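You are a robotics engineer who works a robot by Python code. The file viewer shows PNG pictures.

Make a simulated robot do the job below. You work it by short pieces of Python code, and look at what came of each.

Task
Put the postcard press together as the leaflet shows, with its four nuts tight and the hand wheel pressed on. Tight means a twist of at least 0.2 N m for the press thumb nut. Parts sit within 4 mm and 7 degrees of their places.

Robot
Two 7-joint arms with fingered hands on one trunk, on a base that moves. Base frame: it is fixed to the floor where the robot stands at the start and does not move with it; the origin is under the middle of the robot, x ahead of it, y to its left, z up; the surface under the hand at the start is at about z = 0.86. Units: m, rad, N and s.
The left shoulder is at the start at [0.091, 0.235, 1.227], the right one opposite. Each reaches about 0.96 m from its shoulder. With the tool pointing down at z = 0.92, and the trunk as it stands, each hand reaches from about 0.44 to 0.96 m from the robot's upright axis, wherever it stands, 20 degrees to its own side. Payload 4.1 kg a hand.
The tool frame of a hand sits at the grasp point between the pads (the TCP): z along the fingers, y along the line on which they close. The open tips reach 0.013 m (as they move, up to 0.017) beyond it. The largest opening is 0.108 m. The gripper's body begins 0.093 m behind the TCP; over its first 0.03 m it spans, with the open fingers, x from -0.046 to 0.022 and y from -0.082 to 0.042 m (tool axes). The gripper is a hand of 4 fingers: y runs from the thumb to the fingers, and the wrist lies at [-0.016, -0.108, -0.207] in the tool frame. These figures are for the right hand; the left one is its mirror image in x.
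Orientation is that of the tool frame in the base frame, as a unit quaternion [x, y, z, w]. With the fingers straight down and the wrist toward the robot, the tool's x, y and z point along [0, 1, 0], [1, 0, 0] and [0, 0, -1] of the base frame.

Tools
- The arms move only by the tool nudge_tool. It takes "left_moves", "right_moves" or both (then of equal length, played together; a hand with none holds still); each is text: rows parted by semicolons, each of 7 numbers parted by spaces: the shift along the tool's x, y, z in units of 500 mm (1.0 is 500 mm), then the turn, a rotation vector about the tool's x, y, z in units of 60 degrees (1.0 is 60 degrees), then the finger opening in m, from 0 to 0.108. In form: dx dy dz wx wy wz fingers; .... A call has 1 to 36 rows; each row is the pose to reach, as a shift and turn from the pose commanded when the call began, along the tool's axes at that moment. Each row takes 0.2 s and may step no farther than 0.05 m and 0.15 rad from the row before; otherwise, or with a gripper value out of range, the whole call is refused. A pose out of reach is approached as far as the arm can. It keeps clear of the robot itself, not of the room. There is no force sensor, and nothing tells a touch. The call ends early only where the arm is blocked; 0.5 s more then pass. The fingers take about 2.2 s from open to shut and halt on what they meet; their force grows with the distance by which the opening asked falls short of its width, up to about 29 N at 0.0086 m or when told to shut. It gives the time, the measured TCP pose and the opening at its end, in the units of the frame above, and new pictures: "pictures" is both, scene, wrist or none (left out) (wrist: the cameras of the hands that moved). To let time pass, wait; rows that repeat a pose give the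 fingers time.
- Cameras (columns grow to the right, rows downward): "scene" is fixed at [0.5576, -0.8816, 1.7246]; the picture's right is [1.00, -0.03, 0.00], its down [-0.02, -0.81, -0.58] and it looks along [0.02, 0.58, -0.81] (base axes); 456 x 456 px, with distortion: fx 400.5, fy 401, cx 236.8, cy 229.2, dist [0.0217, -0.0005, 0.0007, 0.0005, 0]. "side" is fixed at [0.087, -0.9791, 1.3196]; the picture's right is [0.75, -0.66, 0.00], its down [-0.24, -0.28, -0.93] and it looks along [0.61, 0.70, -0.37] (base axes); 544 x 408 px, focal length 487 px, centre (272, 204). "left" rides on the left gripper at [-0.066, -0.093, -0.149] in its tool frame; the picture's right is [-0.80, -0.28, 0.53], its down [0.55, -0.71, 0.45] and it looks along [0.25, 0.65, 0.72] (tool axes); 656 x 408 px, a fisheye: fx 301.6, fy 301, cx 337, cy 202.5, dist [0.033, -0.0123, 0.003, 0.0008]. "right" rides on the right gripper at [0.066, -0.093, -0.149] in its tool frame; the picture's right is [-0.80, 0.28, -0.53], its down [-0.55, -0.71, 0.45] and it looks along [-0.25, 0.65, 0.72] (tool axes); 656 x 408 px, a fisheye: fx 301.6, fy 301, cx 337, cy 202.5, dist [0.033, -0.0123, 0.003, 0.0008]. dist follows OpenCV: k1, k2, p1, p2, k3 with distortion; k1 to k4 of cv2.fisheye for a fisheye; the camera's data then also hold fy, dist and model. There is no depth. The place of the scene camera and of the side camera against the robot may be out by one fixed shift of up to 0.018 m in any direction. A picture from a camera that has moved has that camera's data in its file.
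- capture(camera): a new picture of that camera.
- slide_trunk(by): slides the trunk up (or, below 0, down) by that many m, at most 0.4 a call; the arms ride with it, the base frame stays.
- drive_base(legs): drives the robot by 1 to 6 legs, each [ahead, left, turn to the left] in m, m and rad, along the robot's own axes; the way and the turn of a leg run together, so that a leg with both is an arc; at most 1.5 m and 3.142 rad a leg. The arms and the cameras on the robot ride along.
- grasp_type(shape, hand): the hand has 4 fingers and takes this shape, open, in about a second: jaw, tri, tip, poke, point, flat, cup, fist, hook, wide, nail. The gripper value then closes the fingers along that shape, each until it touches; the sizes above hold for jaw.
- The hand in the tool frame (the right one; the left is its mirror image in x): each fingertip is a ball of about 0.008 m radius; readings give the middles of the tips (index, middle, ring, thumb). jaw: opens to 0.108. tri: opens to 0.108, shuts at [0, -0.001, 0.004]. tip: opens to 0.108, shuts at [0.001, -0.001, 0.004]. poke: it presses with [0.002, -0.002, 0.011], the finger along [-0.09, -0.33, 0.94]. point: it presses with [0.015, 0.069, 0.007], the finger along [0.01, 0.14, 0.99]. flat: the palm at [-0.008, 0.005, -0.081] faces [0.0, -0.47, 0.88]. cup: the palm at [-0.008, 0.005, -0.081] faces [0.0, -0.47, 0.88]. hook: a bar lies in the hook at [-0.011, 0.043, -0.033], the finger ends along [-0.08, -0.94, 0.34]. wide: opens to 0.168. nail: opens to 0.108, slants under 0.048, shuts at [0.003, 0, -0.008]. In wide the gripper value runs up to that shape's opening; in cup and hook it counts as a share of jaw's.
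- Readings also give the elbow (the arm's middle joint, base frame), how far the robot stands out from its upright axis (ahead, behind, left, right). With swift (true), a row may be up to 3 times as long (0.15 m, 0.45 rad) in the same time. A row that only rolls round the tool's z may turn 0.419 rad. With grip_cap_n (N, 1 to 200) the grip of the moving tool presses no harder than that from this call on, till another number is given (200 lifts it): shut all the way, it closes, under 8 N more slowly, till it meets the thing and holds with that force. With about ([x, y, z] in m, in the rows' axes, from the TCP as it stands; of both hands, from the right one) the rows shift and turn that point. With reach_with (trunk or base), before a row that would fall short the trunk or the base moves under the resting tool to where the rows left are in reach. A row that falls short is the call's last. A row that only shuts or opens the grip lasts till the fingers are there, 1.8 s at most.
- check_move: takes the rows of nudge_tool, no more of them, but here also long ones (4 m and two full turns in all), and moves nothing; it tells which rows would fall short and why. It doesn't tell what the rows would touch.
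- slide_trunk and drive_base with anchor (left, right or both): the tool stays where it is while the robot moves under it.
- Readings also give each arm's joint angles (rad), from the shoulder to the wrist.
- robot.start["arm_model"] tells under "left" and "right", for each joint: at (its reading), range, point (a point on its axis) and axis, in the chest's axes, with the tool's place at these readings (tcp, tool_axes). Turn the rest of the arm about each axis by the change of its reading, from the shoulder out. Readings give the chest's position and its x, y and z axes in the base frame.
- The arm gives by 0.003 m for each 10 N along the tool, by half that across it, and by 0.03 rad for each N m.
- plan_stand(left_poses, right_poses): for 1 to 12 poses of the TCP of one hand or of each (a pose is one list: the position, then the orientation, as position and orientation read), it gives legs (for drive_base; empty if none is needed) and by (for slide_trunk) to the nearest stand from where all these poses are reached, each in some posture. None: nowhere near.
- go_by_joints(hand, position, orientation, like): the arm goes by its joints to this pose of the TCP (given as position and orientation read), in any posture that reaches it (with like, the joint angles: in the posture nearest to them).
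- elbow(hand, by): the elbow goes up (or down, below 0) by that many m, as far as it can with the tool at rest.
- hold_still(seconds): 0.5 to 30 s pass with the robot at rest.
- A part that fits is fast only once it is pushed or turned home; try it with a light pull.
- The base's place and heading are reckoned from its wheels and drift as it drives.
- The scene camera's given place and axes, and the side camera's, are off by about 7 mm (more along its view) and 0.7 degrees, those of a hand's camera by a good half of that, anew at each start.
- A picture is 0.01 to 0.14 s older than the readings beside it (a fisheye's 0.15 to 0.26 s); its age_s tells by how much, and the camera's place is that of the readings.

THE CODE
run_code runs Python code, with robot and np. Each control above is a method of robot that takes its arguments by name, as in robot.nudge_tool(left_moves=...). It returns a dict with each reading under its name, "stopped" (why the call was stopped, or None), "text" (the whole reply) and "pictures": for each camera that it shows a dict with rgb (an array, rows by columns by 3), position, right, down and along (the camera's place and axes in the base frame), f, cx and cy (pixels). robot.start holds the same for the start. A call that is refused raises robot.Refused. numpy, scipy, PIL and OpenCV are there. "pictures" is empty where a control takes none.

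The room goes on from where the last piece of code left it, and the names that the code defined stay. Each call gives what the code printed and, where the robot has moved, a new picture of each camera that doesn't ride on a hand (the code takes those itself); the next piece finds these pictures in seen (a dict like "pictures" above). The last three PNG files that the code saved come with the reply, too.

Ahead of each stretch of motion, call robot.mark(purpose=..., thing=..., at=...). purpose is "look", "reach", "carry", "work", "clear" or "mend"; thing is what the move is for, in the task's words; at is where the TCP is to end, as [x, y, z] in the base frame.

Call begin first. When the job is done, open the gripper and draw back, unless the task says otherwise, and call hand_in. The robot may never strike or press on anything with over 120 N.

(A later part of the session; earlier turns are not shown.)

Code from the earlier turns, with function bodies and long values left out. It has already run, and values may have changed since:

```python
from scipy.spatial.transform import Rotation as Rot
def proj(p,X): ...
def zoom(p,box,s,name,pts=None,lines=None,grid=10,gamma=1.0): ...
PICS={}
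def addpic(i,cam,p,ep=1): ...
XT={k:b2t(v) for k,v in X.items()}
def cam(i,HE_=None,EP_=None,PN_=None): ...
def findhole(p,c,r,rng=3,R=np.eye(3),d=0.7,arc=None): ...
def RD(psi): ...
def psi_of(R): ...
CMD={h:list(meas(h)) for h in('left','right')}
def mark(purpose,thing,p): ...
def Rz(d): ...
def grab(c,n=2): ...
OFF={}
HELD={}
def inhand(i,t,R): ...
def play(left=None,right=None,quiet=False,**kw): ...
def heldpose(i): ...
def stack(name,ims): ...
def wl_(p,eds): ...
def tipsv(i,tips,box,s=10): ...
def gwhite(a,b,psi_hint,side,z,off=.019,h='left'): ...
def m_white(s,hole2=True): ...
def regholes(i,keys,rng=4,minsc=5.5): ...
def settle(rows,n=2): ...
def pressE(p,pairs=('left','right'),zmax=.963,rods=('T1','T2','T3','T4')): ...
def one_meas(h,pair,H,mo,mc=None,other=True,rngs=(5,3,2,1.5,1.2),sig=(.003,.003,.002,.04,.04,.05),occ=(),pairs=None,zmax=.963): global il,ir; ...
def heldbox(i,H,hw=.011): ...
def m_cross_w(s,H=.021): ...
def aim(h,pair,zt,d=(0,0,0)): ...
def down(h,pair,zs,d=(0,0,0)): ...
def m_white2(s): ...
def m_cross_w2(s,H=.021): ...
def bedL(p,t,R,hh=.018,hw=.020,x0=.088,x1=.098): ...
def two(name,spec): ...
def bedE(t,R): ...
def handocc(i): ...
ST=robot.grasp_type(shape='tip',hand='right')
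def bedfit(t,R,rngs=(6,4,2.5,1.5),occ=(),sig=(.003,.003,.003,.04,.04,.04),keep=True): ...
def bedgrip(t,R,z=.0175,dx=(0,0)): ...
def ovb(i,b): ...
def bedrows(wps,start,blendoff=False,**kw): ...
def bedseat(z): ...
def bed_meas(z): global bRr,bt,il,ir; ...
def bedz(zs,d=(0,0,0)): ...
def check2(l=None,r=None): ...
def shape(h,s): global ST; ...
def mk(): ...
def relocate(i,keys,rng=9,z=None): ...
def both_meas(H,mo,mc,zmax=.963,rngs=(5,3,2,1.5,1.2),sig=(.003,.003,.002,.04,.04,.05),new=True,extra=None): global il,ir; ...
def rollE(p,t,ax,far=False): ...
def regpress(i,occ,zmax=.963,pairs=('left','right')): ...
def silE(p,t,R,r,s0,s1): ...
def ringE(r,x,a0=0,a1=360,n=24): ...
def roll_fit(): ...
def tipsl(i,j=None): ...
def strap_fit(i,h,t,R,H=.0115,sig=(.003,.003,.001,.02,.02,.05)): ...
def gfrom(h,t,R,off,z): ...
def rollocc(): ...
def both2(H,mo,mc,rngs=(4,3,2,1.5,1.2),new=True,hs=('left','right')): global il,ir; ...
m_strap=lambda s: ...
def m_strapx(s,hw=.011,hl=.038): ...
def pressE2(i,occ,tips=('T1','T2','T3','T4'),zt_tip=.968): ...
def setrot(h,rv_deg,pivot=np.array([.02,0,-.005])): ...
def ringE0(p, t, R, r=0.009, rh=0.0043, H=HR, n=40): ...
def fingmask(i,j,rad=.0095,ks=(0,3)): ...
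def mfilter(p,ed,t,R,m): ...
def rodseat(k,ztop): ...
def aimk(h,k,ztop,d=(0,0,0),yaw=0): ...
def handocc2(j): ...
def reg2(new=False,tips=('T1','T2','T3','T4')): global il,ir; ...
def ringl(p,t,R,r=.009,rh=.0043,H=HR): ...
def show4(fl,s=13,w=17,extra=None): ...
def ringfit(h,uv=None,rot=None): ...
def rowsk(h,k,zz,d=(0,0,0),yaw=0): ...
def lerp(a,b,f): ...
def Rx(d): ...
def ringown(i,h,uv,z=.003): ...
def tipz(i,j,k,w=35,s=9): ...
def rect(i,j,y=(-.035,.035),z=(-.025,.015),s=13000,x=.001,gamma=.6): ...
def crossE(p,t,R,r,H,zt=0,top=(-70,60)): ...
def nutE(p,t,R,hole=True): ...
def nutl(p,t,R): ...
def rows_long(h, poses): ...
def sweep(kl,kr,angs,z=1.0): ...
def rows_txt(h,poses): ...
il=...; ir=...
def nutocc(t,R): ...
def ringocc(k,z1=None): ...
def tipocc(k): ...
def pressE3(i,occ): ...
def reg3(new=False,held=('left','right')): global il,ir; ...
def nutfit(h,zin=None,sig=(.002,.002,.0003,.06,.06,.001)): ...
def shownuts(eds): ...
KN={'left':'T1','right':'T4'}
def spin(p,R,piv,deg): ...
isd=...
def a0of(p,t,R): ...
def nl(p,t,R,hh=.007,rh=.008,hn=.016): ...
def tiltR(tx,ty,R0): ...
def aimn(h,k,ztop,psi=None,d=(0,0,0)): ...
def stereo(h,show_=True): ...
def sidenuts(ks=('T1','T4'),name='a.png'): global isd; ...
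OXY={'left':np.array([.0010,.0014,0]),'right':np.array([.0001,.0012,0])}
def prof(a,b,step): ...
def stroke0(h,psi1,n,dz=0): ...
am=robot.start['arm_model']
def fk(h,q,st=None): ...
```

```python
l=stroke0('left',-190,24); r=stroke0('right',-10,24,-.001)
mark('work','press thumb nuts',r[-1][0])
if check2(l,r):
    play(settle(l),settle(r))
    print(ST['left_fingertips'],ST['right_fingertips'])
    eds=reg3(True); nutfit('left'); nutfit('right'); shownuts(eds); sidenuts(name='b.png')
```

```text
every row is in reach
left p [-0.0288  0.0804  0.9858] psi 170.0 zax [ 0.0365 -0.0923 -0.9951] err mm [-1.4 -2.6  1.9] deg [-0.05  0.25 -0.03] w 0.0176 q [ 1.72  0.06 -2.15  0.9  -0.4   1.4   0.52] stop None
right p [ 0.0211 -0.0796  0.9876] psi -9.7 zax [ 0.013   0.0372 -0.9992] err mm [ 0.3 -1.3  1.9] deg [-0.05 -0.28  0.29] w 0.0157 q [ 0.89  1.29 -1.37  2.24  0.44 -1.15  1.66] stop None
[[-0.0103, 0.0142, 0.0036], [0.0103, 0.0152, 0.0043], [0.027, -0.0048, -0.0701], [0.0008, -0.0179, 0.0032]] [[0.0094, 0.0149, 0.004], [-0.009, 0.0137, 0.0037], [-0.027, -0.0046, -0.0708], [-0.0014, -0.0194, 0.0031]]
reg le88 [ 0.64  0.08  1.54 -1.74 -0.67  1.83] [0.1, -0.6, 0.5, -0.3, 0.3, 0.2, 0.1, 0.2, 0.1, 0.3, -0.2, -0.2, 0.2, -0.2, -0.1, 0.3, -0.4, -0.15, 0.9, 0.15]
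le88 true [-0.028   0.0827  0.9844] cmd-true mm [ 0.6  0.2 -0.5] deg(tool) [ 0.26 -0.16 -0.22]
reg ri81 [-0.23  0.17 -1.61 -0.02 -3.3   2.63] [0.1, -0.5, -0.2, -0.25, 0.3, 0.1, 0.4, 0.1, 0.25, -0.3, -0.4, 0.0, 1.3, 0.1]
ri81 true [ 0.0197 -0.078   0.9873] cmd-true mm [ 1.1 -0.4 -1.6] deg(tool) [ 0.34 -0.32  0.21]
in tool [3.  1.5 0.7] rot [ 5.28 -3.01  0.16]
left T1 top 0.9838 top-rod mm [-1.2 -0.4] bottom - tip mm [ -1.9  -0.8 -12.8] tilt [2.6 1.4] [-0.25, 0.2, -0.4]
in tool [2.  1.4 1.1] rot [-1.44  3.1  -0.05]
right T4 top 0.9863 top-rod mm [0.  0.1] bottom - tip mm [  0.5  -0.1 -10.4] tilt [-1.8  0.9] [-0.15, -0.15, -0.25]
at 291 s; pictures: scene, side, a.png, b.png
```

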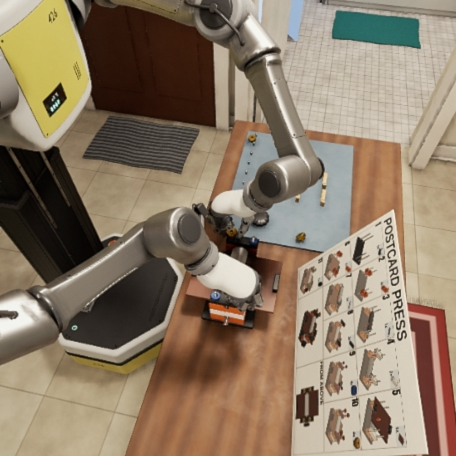

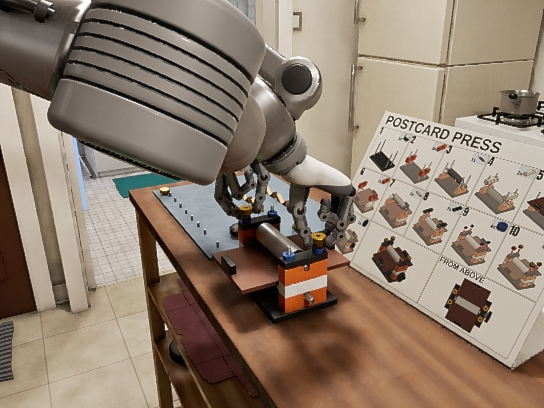

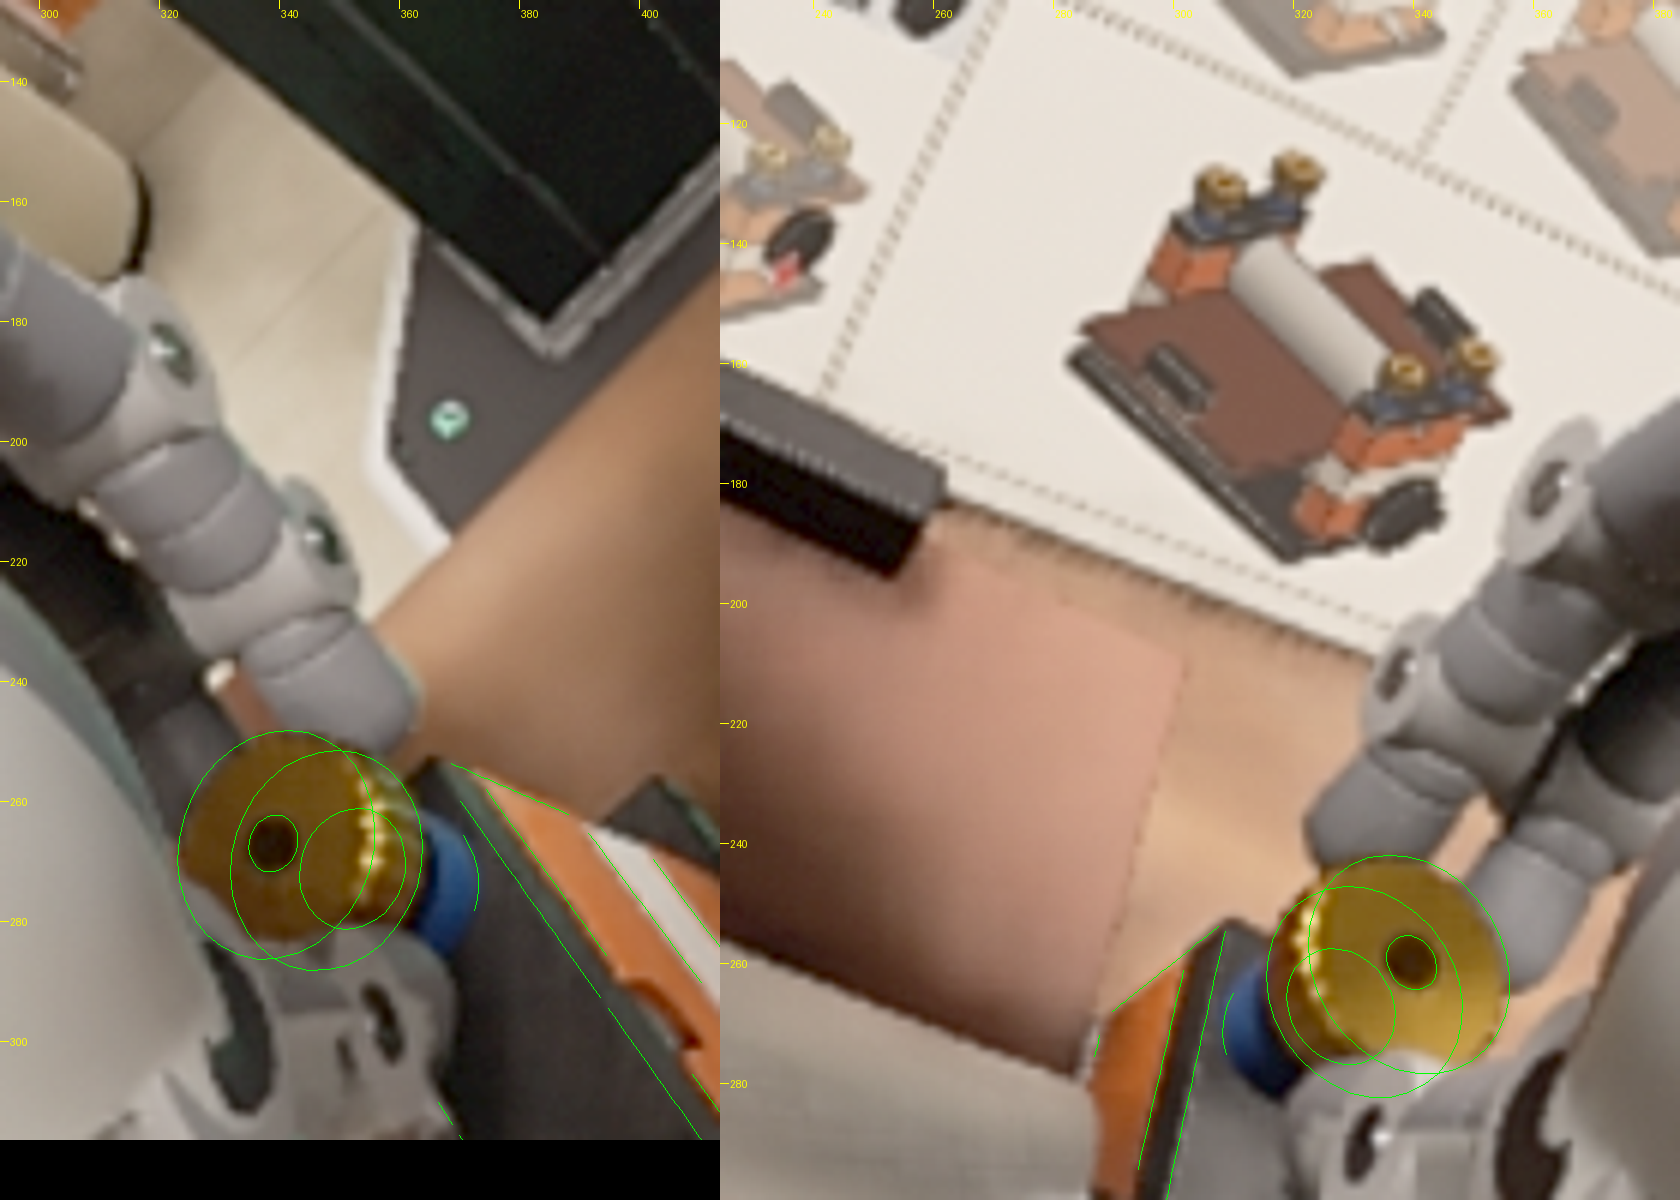

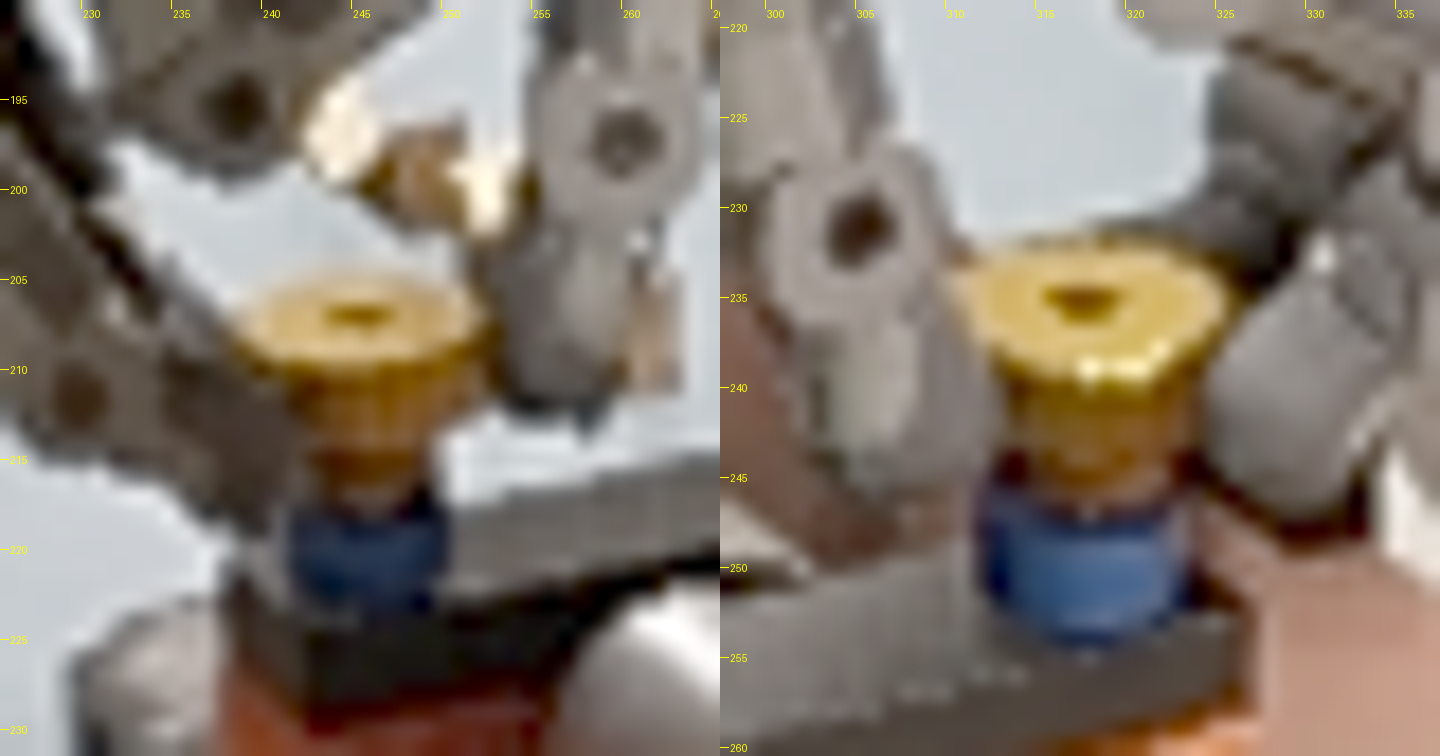

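```python
NOFF={'left':np.array([.0010,.0003]),'right':np.array([.0020,.0002])}
ZOFF={'left':.0007,'right':.0012}
def gp(h,psi,ztop,dz=0):
    R=RD(psi); c=np.r_[XT[KN[h]][:2],ztop+.001+ZOFF[h]+dz]+OXY[h]
    return c-R@np.r_[NOFF[h],0],R@OFFR[h]
OFFR={'left':Rot.from_rotvec(np.radians([.15,0,-.3])).as_matrix(),'right':np.eye(3)}
def fr(n):
    w=np.ones(n); w[0]=w[-1]=.5; return np.cumsum(w)/w.sum()
def cyc(h,a_hi,a_lo,ztop,a_now,go=.029,nb=12,ns=16,press=.0015,opened=False):
    p0,R0=CMD[h]; rows=[]
    pa,Ra=gp(h,a_now,ztop); dp=p0-pa; dR=Rot.from_matrix(Ra.T@R0).as_rotvec()
    if not opened: rows+=[(p0,R0,go),(p0-dp*.3,Ra@Rot.from_rotvec(dR*.85).as_matrix(),go)]
    for f in fr(nb):
        p,R=gp(h,a_now+(a_hi-a_now)*f,ztop); k=max(0,1-2.5*f)
        rows.append((p+dp*.7*k,R@Rot.from_rotvec(dR*.85*k).as_matrix(),go))
    rows+=[(*rows[-1][:2],0)]*2
    for f in fr(ns): rows.append((*gp(h,a_hi+(a_lo-a_hi)*f,ztop,-press*min(1,4*f)),0))
    return rows
def holes(ks,n=10):
    rgb=grab('side',n); i='sideavg'; addpic(i,'side',rgb,0); ps=cam(i); out={}
    for k in ks:
        uv,sc,_=findhole(ps,np.r_[XT[k][:2],.984],.0036,3,np.eye(3),d=.9)
        g=ps['rgb'].astype(float).sum(-1); u0,v0=np.round(uv).astype(int); W=g[v0-1:v0+2,u0-3:u0+4]; w=np.clip(np.percentile(W,80)-W,0,None)
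        cu=(w*np.arange(u0-3,u0+4)).sum()/w.sum(); cv=(w.T*np.arange(v0-1,v0+2)).sum()/w.sum()
        print(k,'hole',uv.round(2),'centroid %.2f %.2f'%(cu,cv),'sc %.1f'%sc)
holes(('T1','T4'))
l=cyc('left',15,-190,.9848,-190); r=cyc('right',195,-10,.9850,-10); print(len(l))
ok=check2(l,r)
```

```text
T1 hole [245.37 207.16] centroid 245.79 207.12 sc 14.8
T4 hole [317.65 235.24] centroid 317.83 235.34 sc 17.0
32
every row is in reach
at 291 s; pictures: scene, side
```

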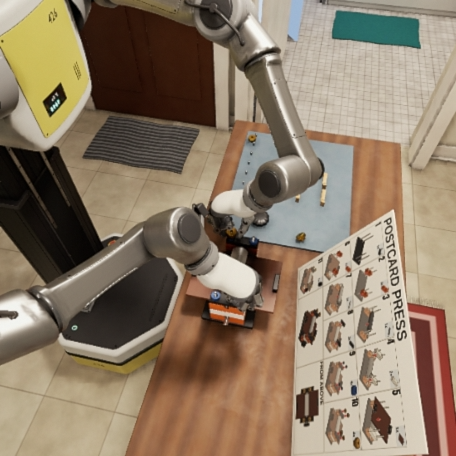

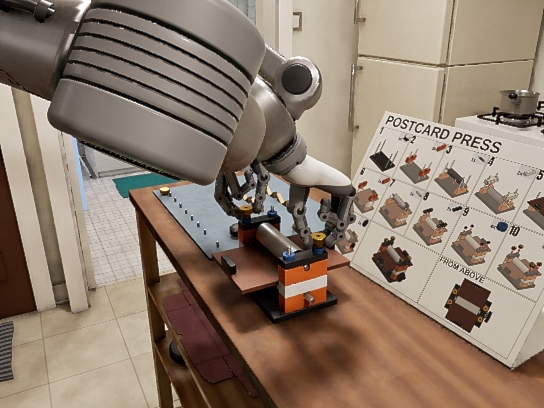

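```python
mark('work','press thumb nuts',r[-1][0])
play(settle(l[:14],1),settle(r[:14],1))
print(ST['left_fingertips'],ST['right_fingertips'])
for h,i in(('left',il),('right',ir)): HELD[h]=(np.r_[NOFF[h],.001],np.diag([1.,-1,-1]))
eds=reg3(True); nutfit('left',.001); nutfit('right',.001); shownuts(eds); sidenuts(name='b.png'); holes(('T1','T4'))
```

```text
left p [-0.028   0.0805  0.9874] psi 15.4 zax [-0.0079  0.0024 -1.    ] err mm [-0.1 -0.3  0.9] deg [0.17 0.31 0.11] w 0.0295 q [ 1.8   0.15 -1.95  1.9   1.05 -1.35  2.56] stop None
right p [ 0.0208 -0.0738  0.9874] psi -165.2 zax [-0.0034  0.0021 -1.    ] err mm [-0.5 -0.6  0.2] deg [ 0.12  0.2  -0.24] w 0.0279 q [ 1.32  0.9  -1.5   1.58  1.94 -1.77 -2.48] stop None
[[-0.0097, 0.0217, 0.0037], [0.0105, 0.0222, 0.0032], [0.0266, -0.008, -0.0604], [0.0015, -0.0229, 0.0027]] [[0.0098, 0.0224, 0.0054], [-0.0089, 0.0221, 0.0051], [-0.0264, -0.0081, -0.0601], [-0.0007, -0.0231, 0.003]]
reg le89 [ 0.74  1.45 -0.22  1.06  2.11  3.46] [0.2, -0.1, 0.05, -0.7, 0.0, 0.35, -0.8, 0.15, -0.4, -0.7, -0.2, -0.2, 0.2, 0.9, -0.5, 0.4, 0.6, -0.75, -0.75, 0.4, 0.3, -0.6, -1.2, -0.55]
le89 true [-0.0293  0.0793  0.9855] cmd-true mm [1.4 1.4 1. ] deg(tool) [-0.32 -0.22 -0.29]
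reg ri82 [-0.15  1.65  2.36 -3.39  0.94 -3.52] [0.25, 0.5, 0.6, 0.4, -0.1, 0.0, -0.55, -1.0, 1.7, 1.4, -0.05, -0.95, -0.6, -0.4, -0.3, 0.3, 0.2, 0.2, 0.35, -0.2, 0.3, 0.2, 0.1]
ri82 true [ 0.0226 -0.0727  0.9841] cmd-true mm [-1.3 -0.4  3.1] deg(tool) [-0.04  0.33 -0.25]
in tool [1.1 1.3 0.9] rot [   1.74    4.95 -179.91]
left T1 top 0.9846 top-rod mm [0.6 0.3] bottom - tip mm [  1.4   0.3 -12. ] tilt [-2.8  0.2] [0.0, 0.05, -0.2]
in tool [2.2 2.9 0.8] rot [-4.2  -1.63 -0.02]
right T4 top 0.9833 top-rod mm [-1.1  0.7] bottom - tip mm [ -2.2   0.1 -13.3] tilt [3.7 2.3] [-0.1, 0.0, -0.3]
T1 hole [245.37 207.16] centroid 245.22 207.15 sc 14.2
T4 hole [317.65 235.24] centroid 318.03 235.33 sc 12.3
at 296 s; pictures: scene, side, a.png, b.png
```

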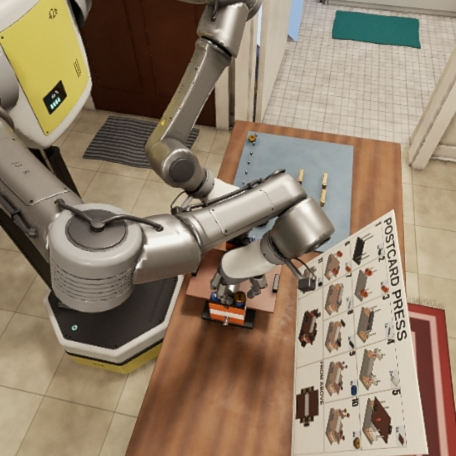

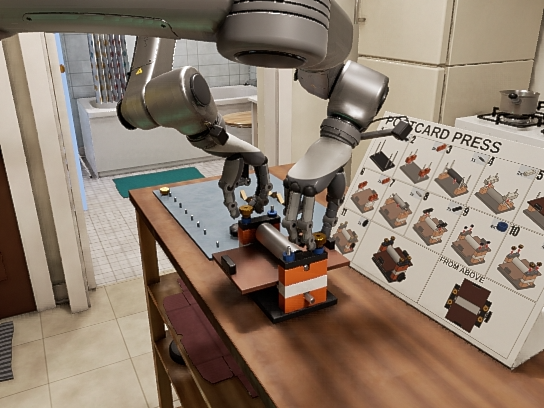

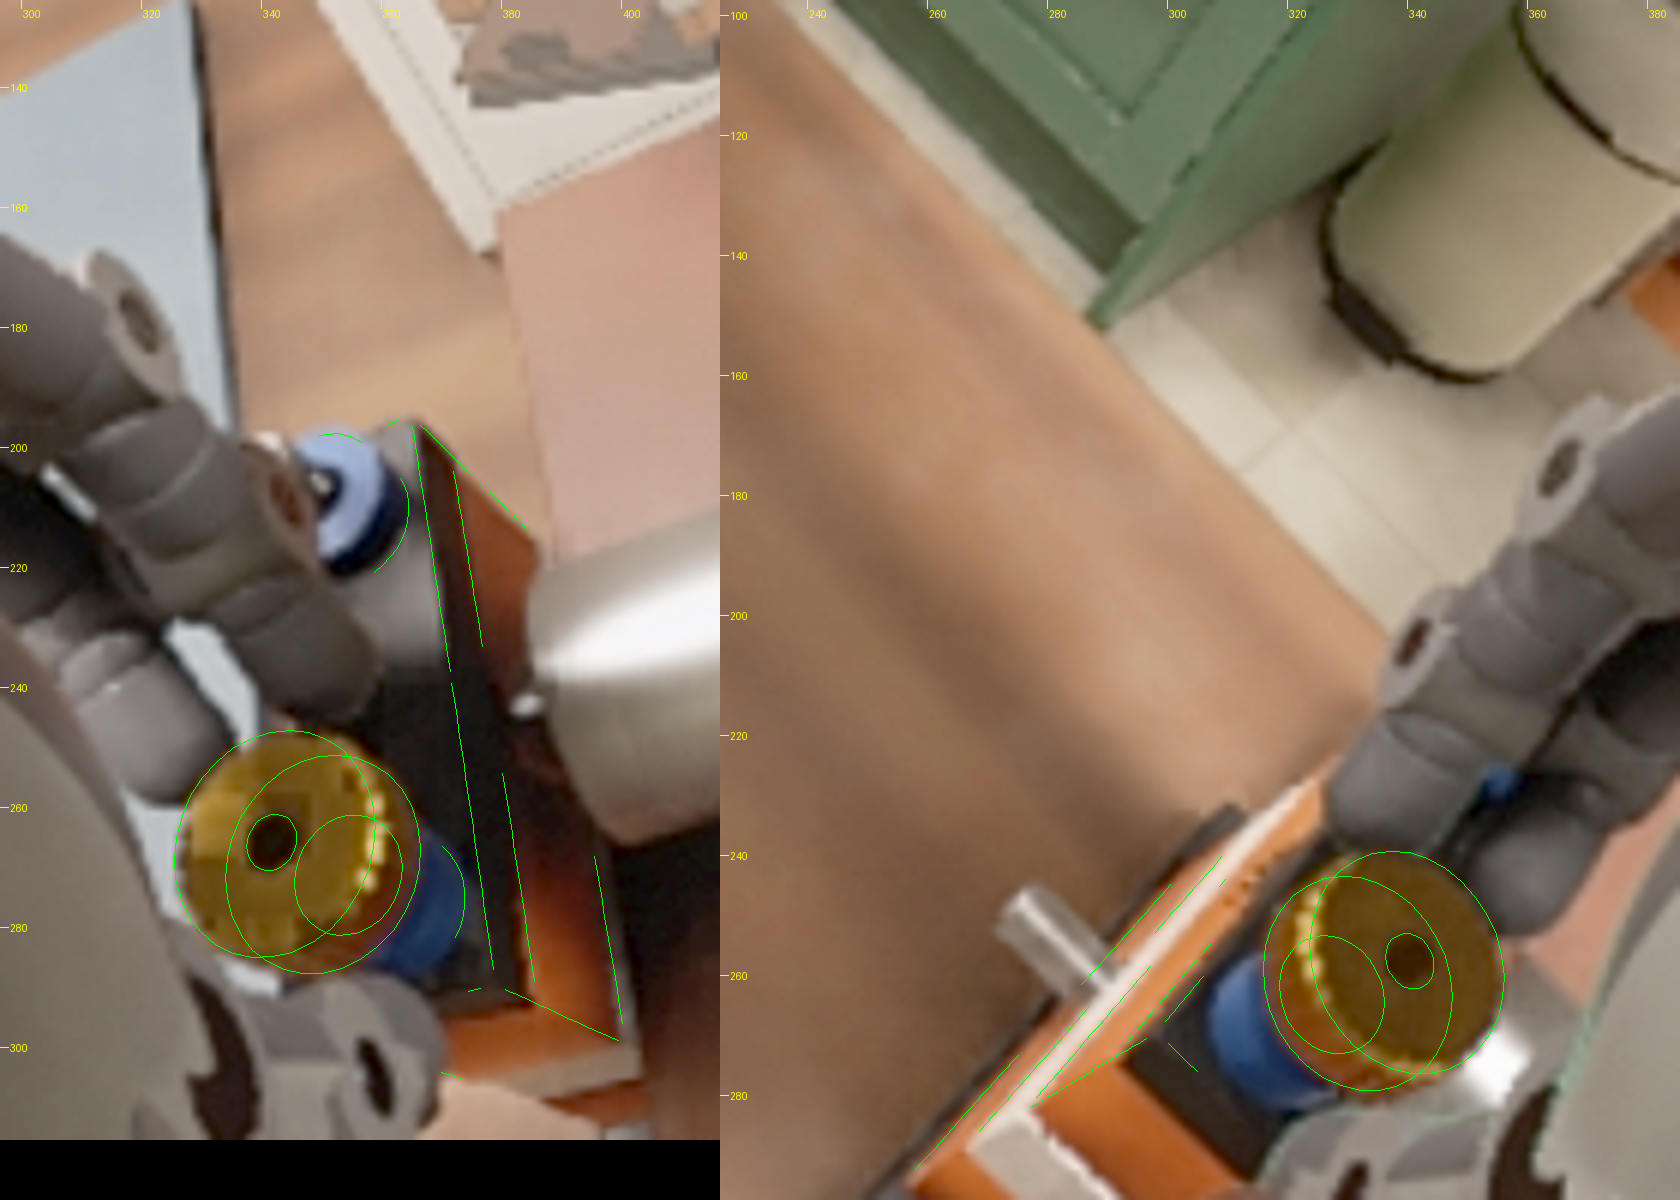

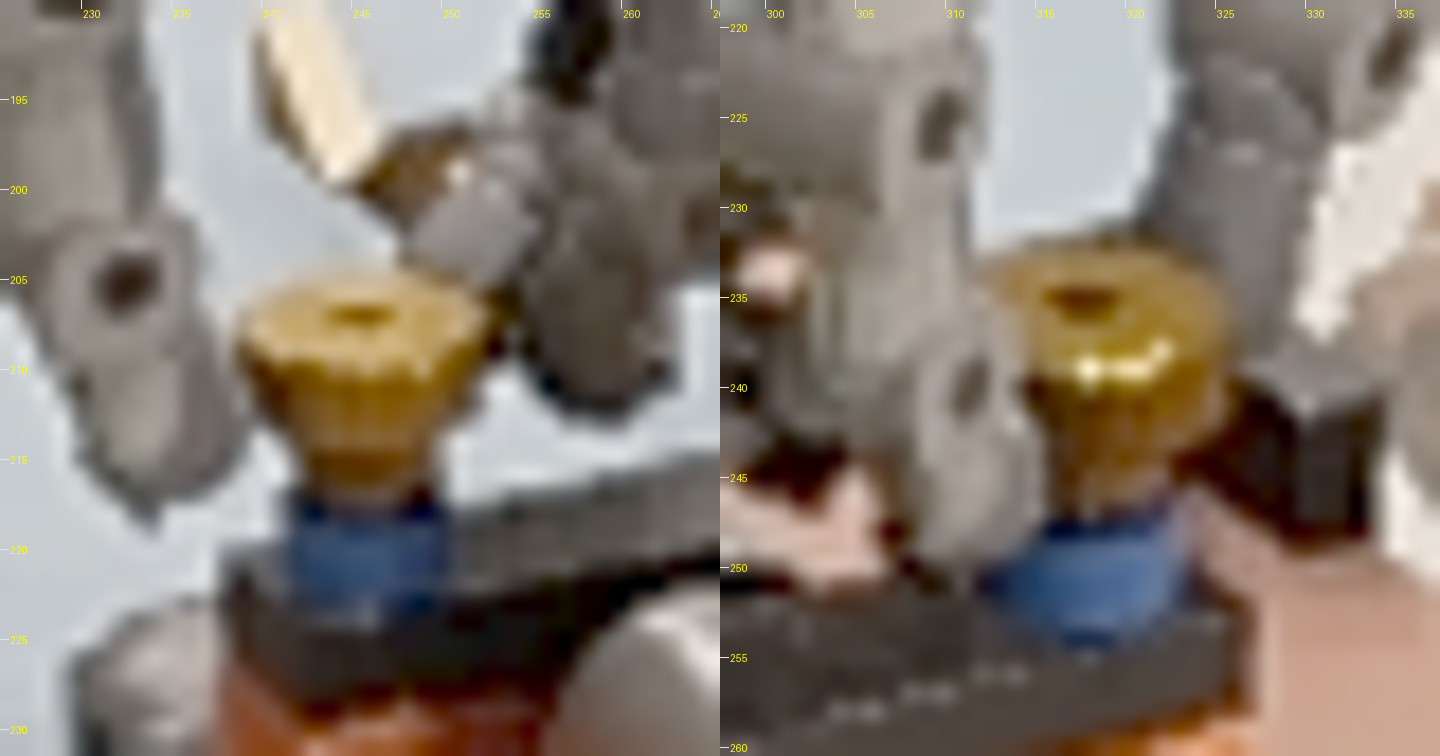

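```python
play(settle(l[14:],1),settle(r[14:],1),grip_cap_n=10)
print(ST['left_fingertips'],ST['right_fingertips'])
eds=reg3(True); nutfit('left',.001); nutfit('right',.001); sidenuts(name='b.png'); holes(('T1','T4'))
```

```text
left p [-0.0274  0.0806  0.9857] psi 169.9 zax [-0.0058  0.0055 -1.    ] err mm [-0.  -2.2  0.7] deg [ 0.34  0.48 -0.41] w 0.0176 q [ 1.7  -0.01 -2.16  0.74 -0.41  1.56  0.56] stop None
right p [ 0.0216 -0.0802  0.9872] psi -10.0 zax [ 0.0042  0.0015 -1.    ] err mm [ 0.6 -3.2  1.5] deg [ 0.09 -0.24  0.04] w 0.0155 q [ 0.92  1.28 -1.4   2.25  0.45 -1.19  1.67] stop None
[[-0.0102, 0.0147, 0.0039], [0.0089, 0.0158, 0.005], [0.0266, -0.0039, -0.0714], [0.0001, -0.0181, 0.0024]] [[0.0091, 0.0165, 0.0048], [-0.008, 0.0119, 0.0042], [-0.027, -0.0042, -0.0706], [-0.0011, -0.0181, 0.0022]]
reg le90 [-0.69  0.62  1.02 -1.2  -2.18  2.79] [0.05, -0.25, 0.6, 0.0, 0.5, 0.4, 0.9, 0.5, -0.1, 0.0, 0.1, 0.15, -0.1, -0.3, 0.4, -0.2, -0.2, -0.8, -0.1, 0.35, -0.6]
le90 true [-0.0279  0.0823  0.9858] cmd-true mm [ 0.4  0.5 -0.8] deg(tool) [ 0.42  0.05 -0.52]
reg ri83 [ 0.16  0.02 -1.13  1.08 -3.69  0.57] [0.0, -0.15, -0.3, -0.6, 0.3, 0.25, 0.2, 0.3, 0.3, -0.6, -0.4, 0.7, 1.3, -0.3]
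ri83 true [ 0.0192 -0.0782  0.9867] cmd-true mm [ 1.8  1.1 -1. ] deg(tool) [ 0.22 -0.43 -0.1 ]
in tool [2.1 1.7 0.9] rot [   2.8    -0.19 -179.91]
left T1 top 0.9849 top-rod mm [-1.   0.1] bottom - tip mm [ -1.    0.6 -11.8] tilt [-0.2 -1.8] [-0.2, 0.0, -0.15]
in tool [2.4 2.4 0.9] rot [-1.55 -0.67 -0.04]
right T4 top 0.9859 top-rod mm [0.5 0.1] bottom - tip mm [  1.1   0.3 -10.8] tilt [-1.9 -0.8] [-0.4, 0.0, -0.25]
T1 hole [245.57 207.26] centroid 246.10 207.33 sc 16.0
T4 hole [317.55 235.54] centroid 317.72 235.56 sc 16.0
at 301 s; pictures: scene, side, b.png
```

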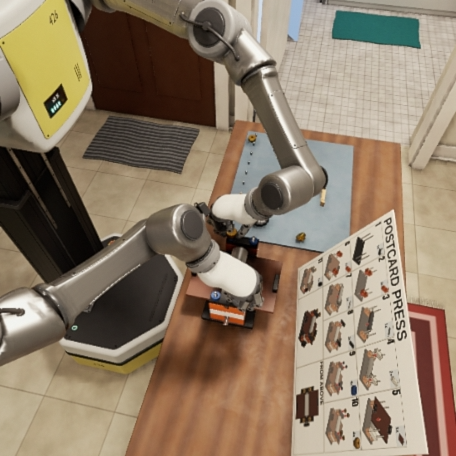

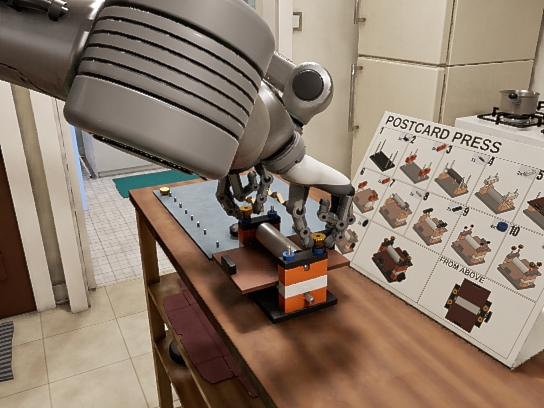

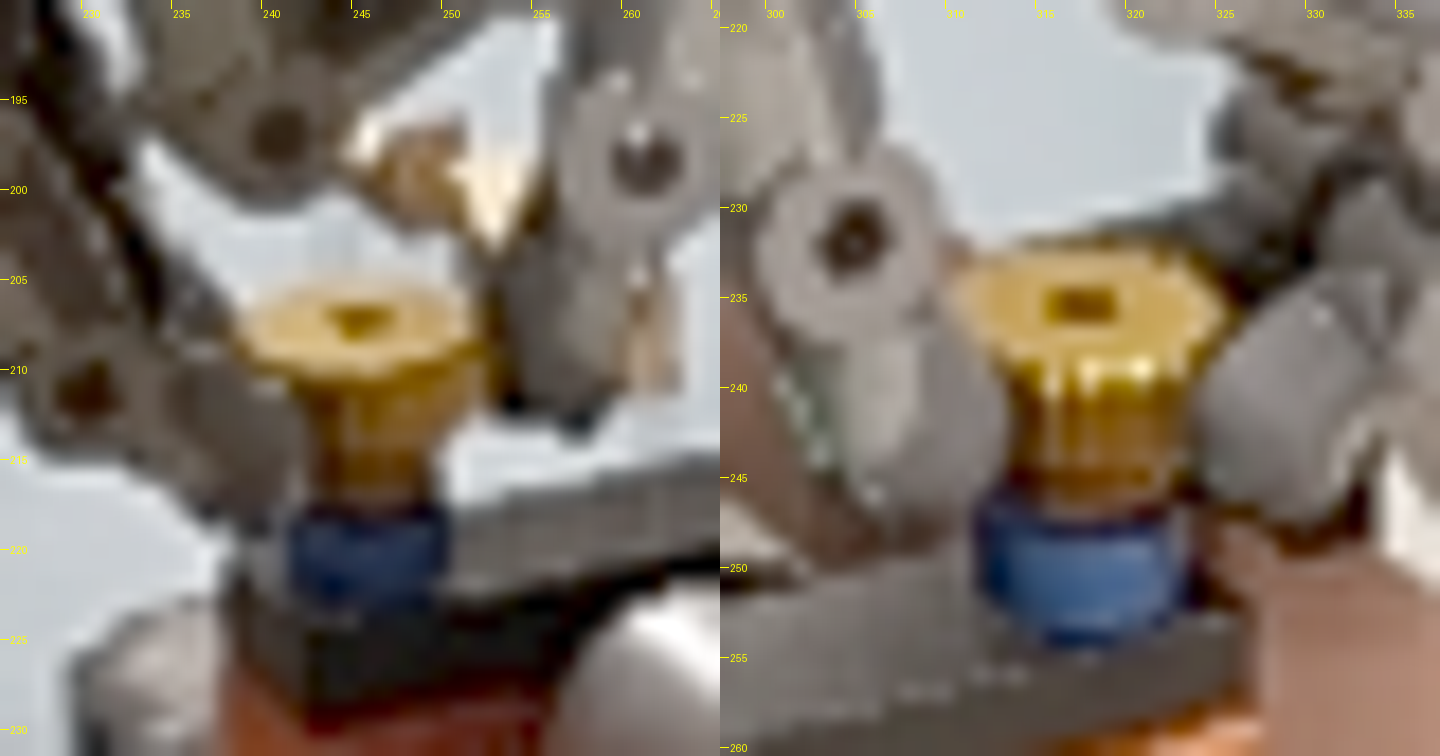

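```python
NOFF={'left':np.array([.0016,.0010]),'right':np.array([.0024,.0015])}
def docyc(zt,hi=195,lo=-10,now=-10,cap=10,**kw):
    l=cyc('left',hi-180,lo-180,zt,now-180,**kw); r=cyc('right',hi,lo,zt,now,**kw)
    if not check2(l,r): return False
    mark('work','press thumb nuts',r[-1][0])
    play(settle(l,1),settle(r,1),grip_cap_n=cap); print(ST['left_fingertips'],ST['right_fingertips'])
    holes((KN['left'],KN['right'])); return not ST['stopped']
for zt in (.9845,.9840):
    if not docyc(zt): break
eds=reg3(True); nutfit('left',.001); nutfit('right',.001); sidenuts(name='b.png')
```

```text
every row is in reach
left p [-0.0272  0.0823  0.9866] psi 169.9 zax [ 0.  0. -1.] err mm [-0.6 -0.9  1.9] deg [ 0.03  0.15 -0.41] w 0.0175 q [ 1.72  0.   -2.17  0.78 -0.39  1.55  0.56] stop None
right p [ 0.0201 -0.0796  0.9859] psi -10.1 zax [ 0.0041  0.0044 -1.    ] err mm [ 0.4 -2.3  0.7] deg [ 0.25 -0.24 -0.11] w 0.0175 q [ 0.96  1.3  -1.42  2.27  0.48 -1.19  1.67] stop None
[[-0.0102, 0.0147, 0.0039], [0.0105, 0.0174, 0.0055], [0.0266, -0.0039, -0.0714], [-0.0006, -0.0162, 0.0026]] [[0.0092, 0.0168, 0.0037], [-0.0087, 0.0127, 0.0037], [-0.0268, -0.0043, -0.071], [0.0001, -0.0168, 0.0024]]
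T1 hole [245.37 207.86] centroid 245.56 207.72 sc 15.3
T4 hole [317.55 235.84] centroid 317.60 235.81 sc 14.9
every row is in reach
left p [-0.028   0.082   0.9864] psi 170.0 zax [ 0.  0. -1.] err mm [-1.3 -1.2  2.2] deg [ 0.03  0.15 -0.26] w 0.0175 q [ 1.69  0.01 -2.1   0.75 -0.47  1.57  0.58] stop None
right p [ 0.0194 -0.0801  0.985 ] psi -10.2 zax [ 0.0015 -0.0014 -1.    ] err mm [-0.3 -2.9  0.3] deg [-0.08 -0.08 -0.21] w 0.0188 q [ 0.95  1.29 -1.43  2.26  0.46 -1.2   1.68] stop None
[[-0.0102, 0.0147, 0.0039], [0.0099, 0.016, 0.0053], [0.0272, -0.005, -0.0703], [-0.0006, -0.0162, 0.0026]] [[0.0094, 0.0187, 0.0041], [-0.0105, 0.0117, 0.004], [-0.0268, -0.0043, -0.071], [-0.0005, -0.0152, 0.0027]]
T1 hole [245.47 207.96] centroid 245.57 207.95 sc 15.7
T4 hole [317.55 236.24] centroid 317.86 236.34 sc 15.5
reg le91 [ 0.5   0.89  0.49 -3.41 -1.34  2.21] [0.05, -0.4, 0.6, -0.05, 0.4, 1.2, 0.1, 0.1, -0.1, 0.0, 0.1, 0.1, -0.1, -0.4, 0.3, -0.25, -0.3, -0.3, -0.2, 0.75, -0.15]
le91 true [-0.0272  0.0828  0.9847] cmd-true mm [ 0.6  0.4 -0.5] deg(tool) [ 0.13 -0.1  -0.33]
reg ri84 [-0.04 -0.24 -1.29  1.07 -3.46  1.81] [0.2, -0.3, -0.2, -0.3, 0.3, 0.15, 0.2, 0.35, 0.3, -0.5, -0.6, 0.1, 1.1, -0.3]
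ri84 true [ 0.0172 -0.0784  0.9852] cmd-true mm [ 2.5  1.1 -0.5] deg(tool) [ 0.15 -0.25 -0.27]
in tool [2.6 1.8 0.9] rot [   2.3     0.33 -179.92]
left T1 top 0.9838 top-rod mm [-0.5  0.1] bottom - tip mm [ -0.5   0.5 -12.9] tilt [-0.  -1.4] [-0.1, -0.1, -0.1]
in tool [2.7 4.4 0.9] rot [-1.87 -2.61 -0.07]
right T4 top 0.9844 top-rod mm [ 0.5 -0.1] bottom - tip mm [  1.2   0.5 -12.3] tilt [-2.5 -2.4] [-0.25, -0.1, -0.1]
at 320 s; pictures: scene, side, b.png
```

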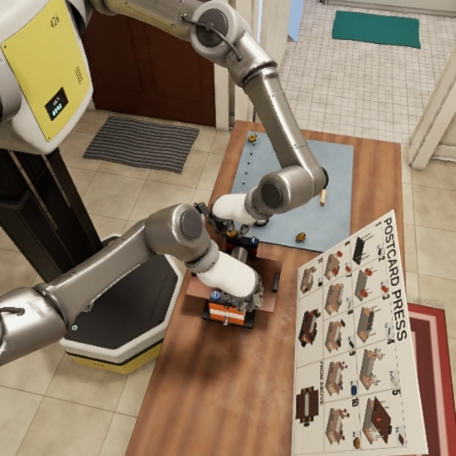

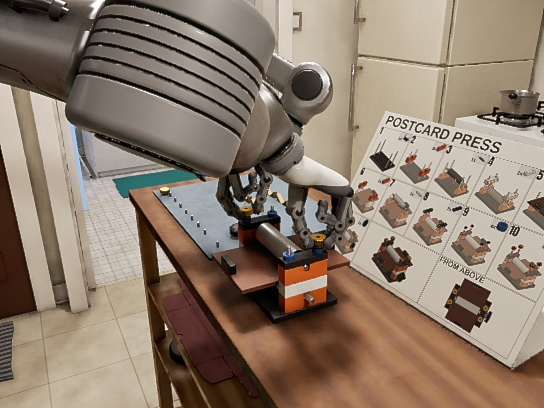

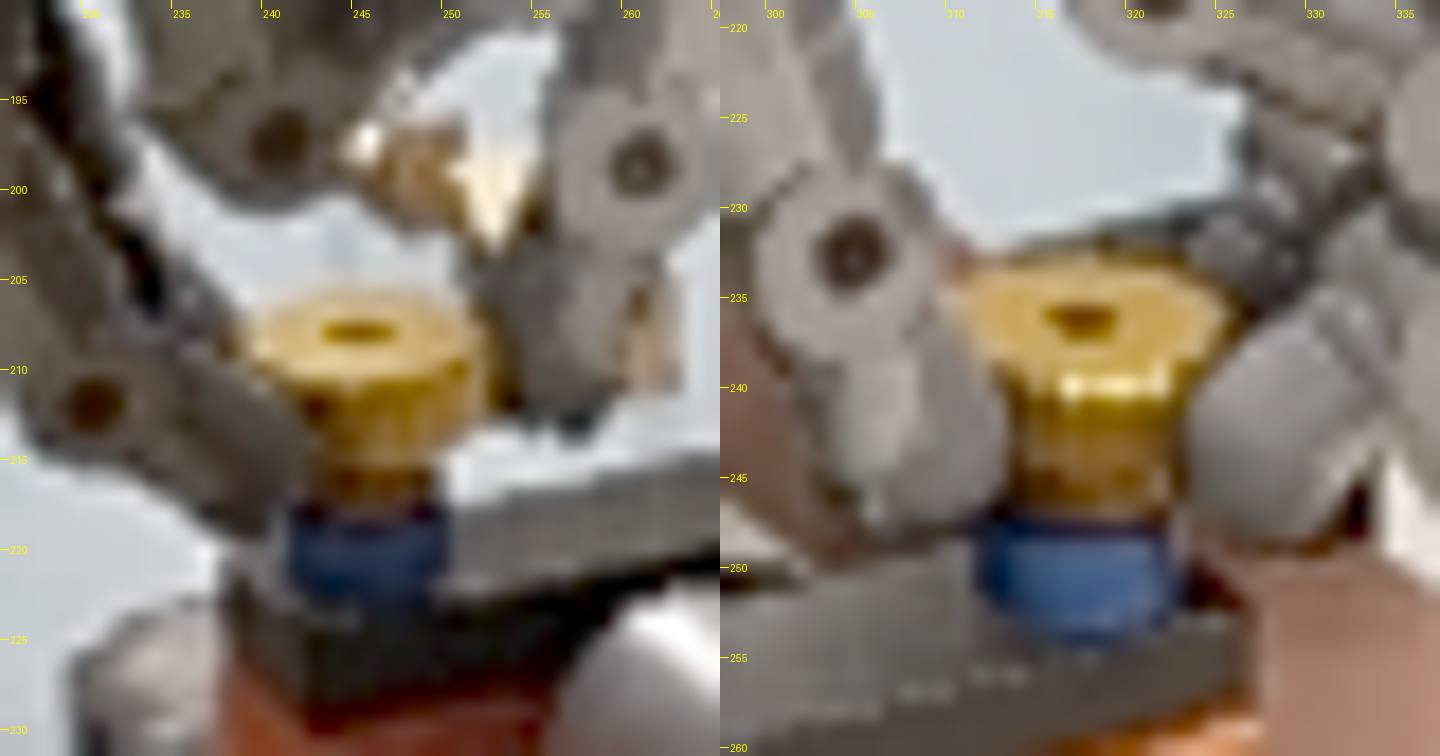

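```python
NOFF={'left':np.array([.0016,.0004]),'right':np.array([.0022,.0002])}
for zt in (.9834,.9829):
    if not docyc(zt): break
eds=reg3(True); nutfit('left',.001); nutfit('right',.001); sidenuts(name='b.png')
```

```text
every row is in reach
left p [-0.0284  0.0823  0.9863] psi 169.9 zax [-0.0071  0.0012 -1.    ] err mm [-1.2 -1.   2.7] deg [ 0.09  0.56 -0.41] w 0.0164 q [ 1.74  0.01 -2.17  0.78 -0.38  1.56  0.56] stop None
right p [ 0.0199 -0.0796  0.9839] psi -10.0 zax [ 0.0027  0.0029 -1.    ] err mm [-1.1 -2.3 -0.2] deg [ 0.17 -0.16  0.04] w 0.0143 q [ 0.98  1.31 -1.44  2.28  0.49 -1.19  1.68] stop None
[[-0.0103, 0.0141, 0.0041], [0.0101, 0.0146, 0.0029], [0.027, -0.0033, -0.071], [0.0004, -0.0179, 0.0024]] [[0.0089, 0.0164, 0.0043], [-0.0096, 0.0128, 0.0035], [-0.0268, -0.0043, -0.071], [-0.0002, -0.0168, 0.0033]]
T1 hole [245.57 208.26] centroid 246.20 208.28 sc 15.9
T4 hole [317.55 236.54] centroid 317.85 236.59 sc 16.1
every row is in reach
left p [-0.0288  0.0828  0.9842] psi 169.8 zax [-0.0016  0.007  -1.    ] err mm [-1.6 -0.5  1.1] deg [ 0.43  0.24 -0.51] w 0.0177 q [ 1.74  0.02 -2.15  0.79 -0.4   1.56  0.57] stop None
right p [ 0.0203 -0.0791  0.9835] psi -10.0 zax [ 0.0027  0.0057 -1.    ] err mm [-0.7 -1.8 -0.1] deg [ 0.33 -0.15  0.04] w 0.0134 q [ 0.98  1.31 -1.43  2.28  0.5  -1.19  1.67] stop None
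[[-0.0099, 0.0128, 0.0046], [0.0086, 0.0166, 0.0035], [0.027, -0.0033, -0.071], [0.0001, -0.0183, 0.0026]] [[0.0113, 0.0158, 0.0048], [-0.0096, 0.0128, 0.0035], [-0.0271, -0.0037, -0.0711], [-0.0002, -0.0168, 0.0033]]
T1 hole [245.37 208.66] centroid 245.67 208.62 sc 15.3
T4 hole [317.55 236.74] centroid 317.63 236.68 sc 14.5
reg le92 [-0.5   0.66  1.03 -0.1  -0.71  2.51] [-0.2, 0.35, -0.1, 0.4, 0.5, -0.2, 1.0, -0.2, 0.2, 0.1, 0.2, -0.2, -0.2, 0.3, 0.0, -0.2, -0.8, -0.1, 0.15, -0.35]
le92 true [-0.0276  0.0836  0.9831] cmd-true mm [ 0.4 -0.3 -0. ] deg(tool) [ 0.24  0.13 -0.46]
reg ri85 [-0.73  0.76 -2.08 -1.75 -3.94  1.59] [-0.05, -0.2, -0.2, -0.8, 0.4, 0.05, 0.45, 0.0, 0.2, -0.4, -0.3, 0.2, 0.65]
ri85 true [ 0.0185 -0.0775  0.984 ] cmd-true mm [ 2.5  0.2 -0.4] deg(tool) [ 0.11 -0.76  0.01]
in tool [3.6 1.4 1. ] rot [  -1.18    2.64 -179.95]
left T1 top 0.9822 top-rod mm [-0.7 -0. ] bottom - tip mm [ -1.3  -0.1 -14.5] tilt [1.8 0.3] [-0.35, -0.05, -0.05]
in tool [1.6 3.3 1. ] rot [-0.56 -1.45 -0.1 ]
right T4 top 0.983 top-rod mm [ 0.6 -0.2] bottom - tip mm [  0.9   0.4 -13.6] tilt [-1.  -2.1] [0.0, -0.25, -0.4]
at 338 s; pictures: scene, side, b.png
```

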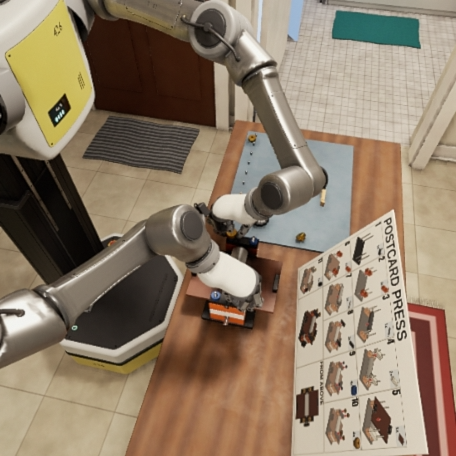

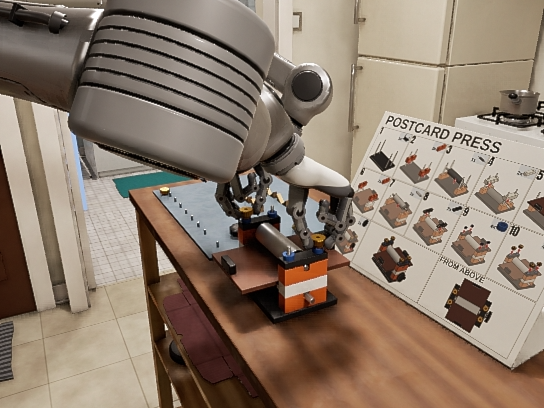

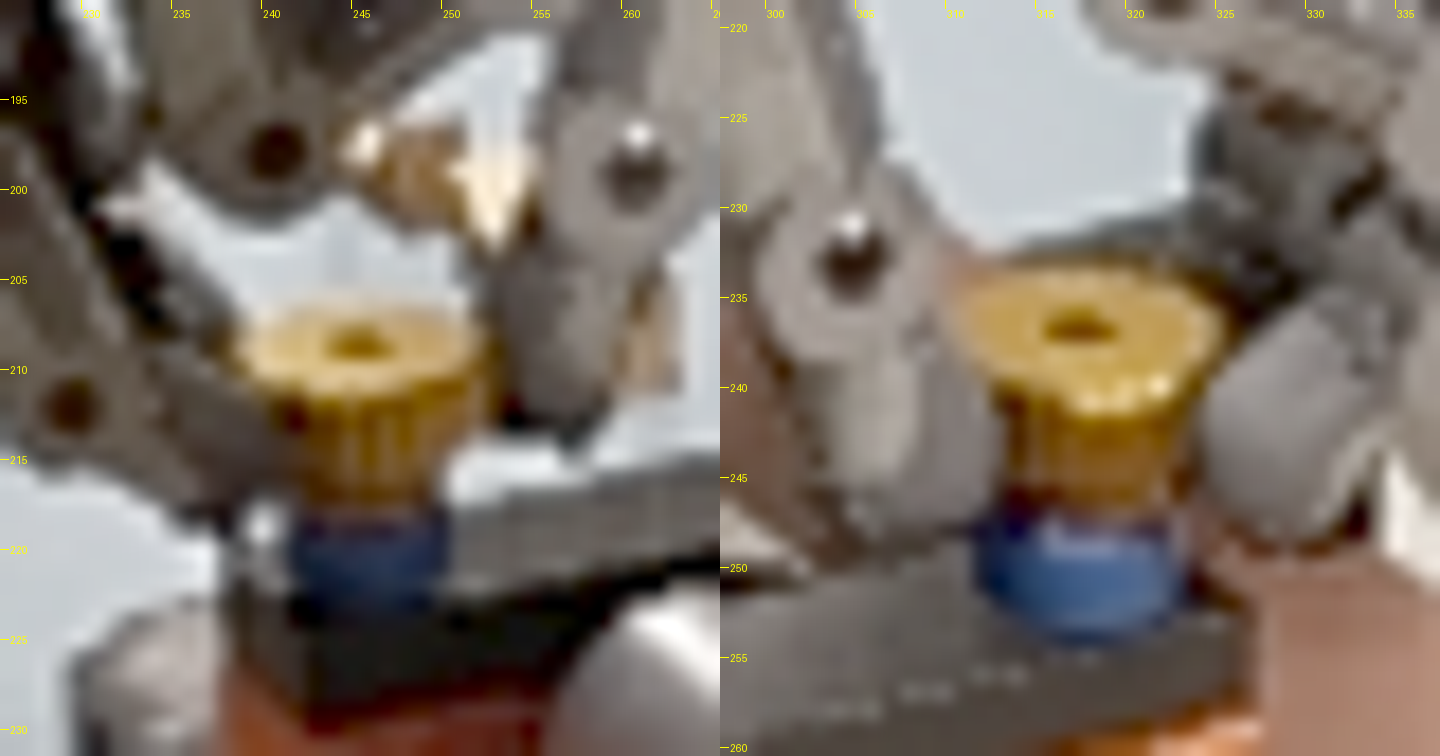

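```python
prev=PICS['sideavg']['p']['rgb'].copy()
docyc(.9824,cap=24,ns=19,press=.001)
eds=reg3(True); nutfit('left',.001); nutfit('right',.001)
def cmpside(prev,ks,name='b.png'):
    ps=cam('sideavg'); ims=[]
    for k in ks:
        u=proj(ps,XT[k])[0].round().astype(int)
        for im in(prev,ps['rgb']): ims.append(zoom(im,(u[0]-13,u[1]-12,u[0]+13,u[1]+20),18,None,gamma=.55,grid=5))
    stack(name,ims)
cmpside(prev,('T1','T4'))
```

```text
every row is in reach
left p [-0.0272  0.081   0.9842] psi 170.2 zax [-0.0027 -0.0029 -1.    ] err mm [-0.  -2.3  1.1] deg [-0.14  0.3  -0.1 ] w 0.0169 q [ 1.7   0.01 -2.1   0.76 -0.46  1.57  0.59] stop None
right p [ 0.0199 -0.0801  0.9836] psi -10.0 zax [ 0.0001 -0.0028 -1.    ] err mm [-1.1 -2.9 -0. ] deg [-0.16 -0.    0.04] w 0.0144 q [ 1.    1.31 -1.47  2.27  0.48 -1.18  1.69] stop None
[[-0.01, 0.0133, 0.0031], [0.0097, 0.0153, 0.0036], [0.0286, -0.0042, -0.0705], [-0.0004, -0.0168, 0.0019]] [[0.0094, 0.0168, 0.0048], [-0.0108, 0.011, 0.0036], [-0.0283, -0.0043, -0.0712], [-0.0003, -0.0156, 0.0032]]
T1 hole [245.57 208.86] centroid 246.26 208.83 sc 15.4
T4 hole [317.45 237.24] centroid 317.46 237.30 sc 15.1
reg le93 [-0.43  1.22  1.26 -1.47 -3.1   2.52] [0.0, 0.3, 0.0, 0.2, 0.7, -0.55, 0.9, -0.25, 0.0, 0.0, 0.1, -0.2, -0.3, 0.2, -0.1, -0.55, -0.7, 0.0, 0.1, -0.8]
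le93 true [-0.0273  0.0828  0.9825] cmd-true mm [0.1 0.5 0.6] deg(tool) [ 0.25 -0.31 -0.09]
reg ri86 [-0.    0.07 -1.98  0.25 -4.01  1.04] [0.0, -0.3, -0.3, -0.4, 0.5, 0.1, 0.2, 0.3, 0.45, -0.4, -0.6, 0.4, 1.0, -0.6]
ri86 true [ 0.018  -0.0784  0.9843] cmd-true mm [ 3.   1.2 -0.7] deg(tool) [-0.04 -0.17  0.07]
in tool [2.5 1.9 1.1] rot [  2.69   0.11 179.96]
left T1 top 0.9814 top-rod mm [-0.7  0.2] bottom - tip mm [ -0.8  -0.3 -15.3] tilt [0.4 2. ] [0.1, -0.15, 0.3]
in tool [3.2 2.9 1. ] rot [-1.22  0.69 -0.08]
right T4 top 0.9834 top-rod mm [-0.1  0.5] bottom - tip mm [  0.2   0.3 -13.3] tilt [-1.1  0.7] [-0.1, -0.15, 0.0]
at 348 s; pictures: scene, side, b.png
```

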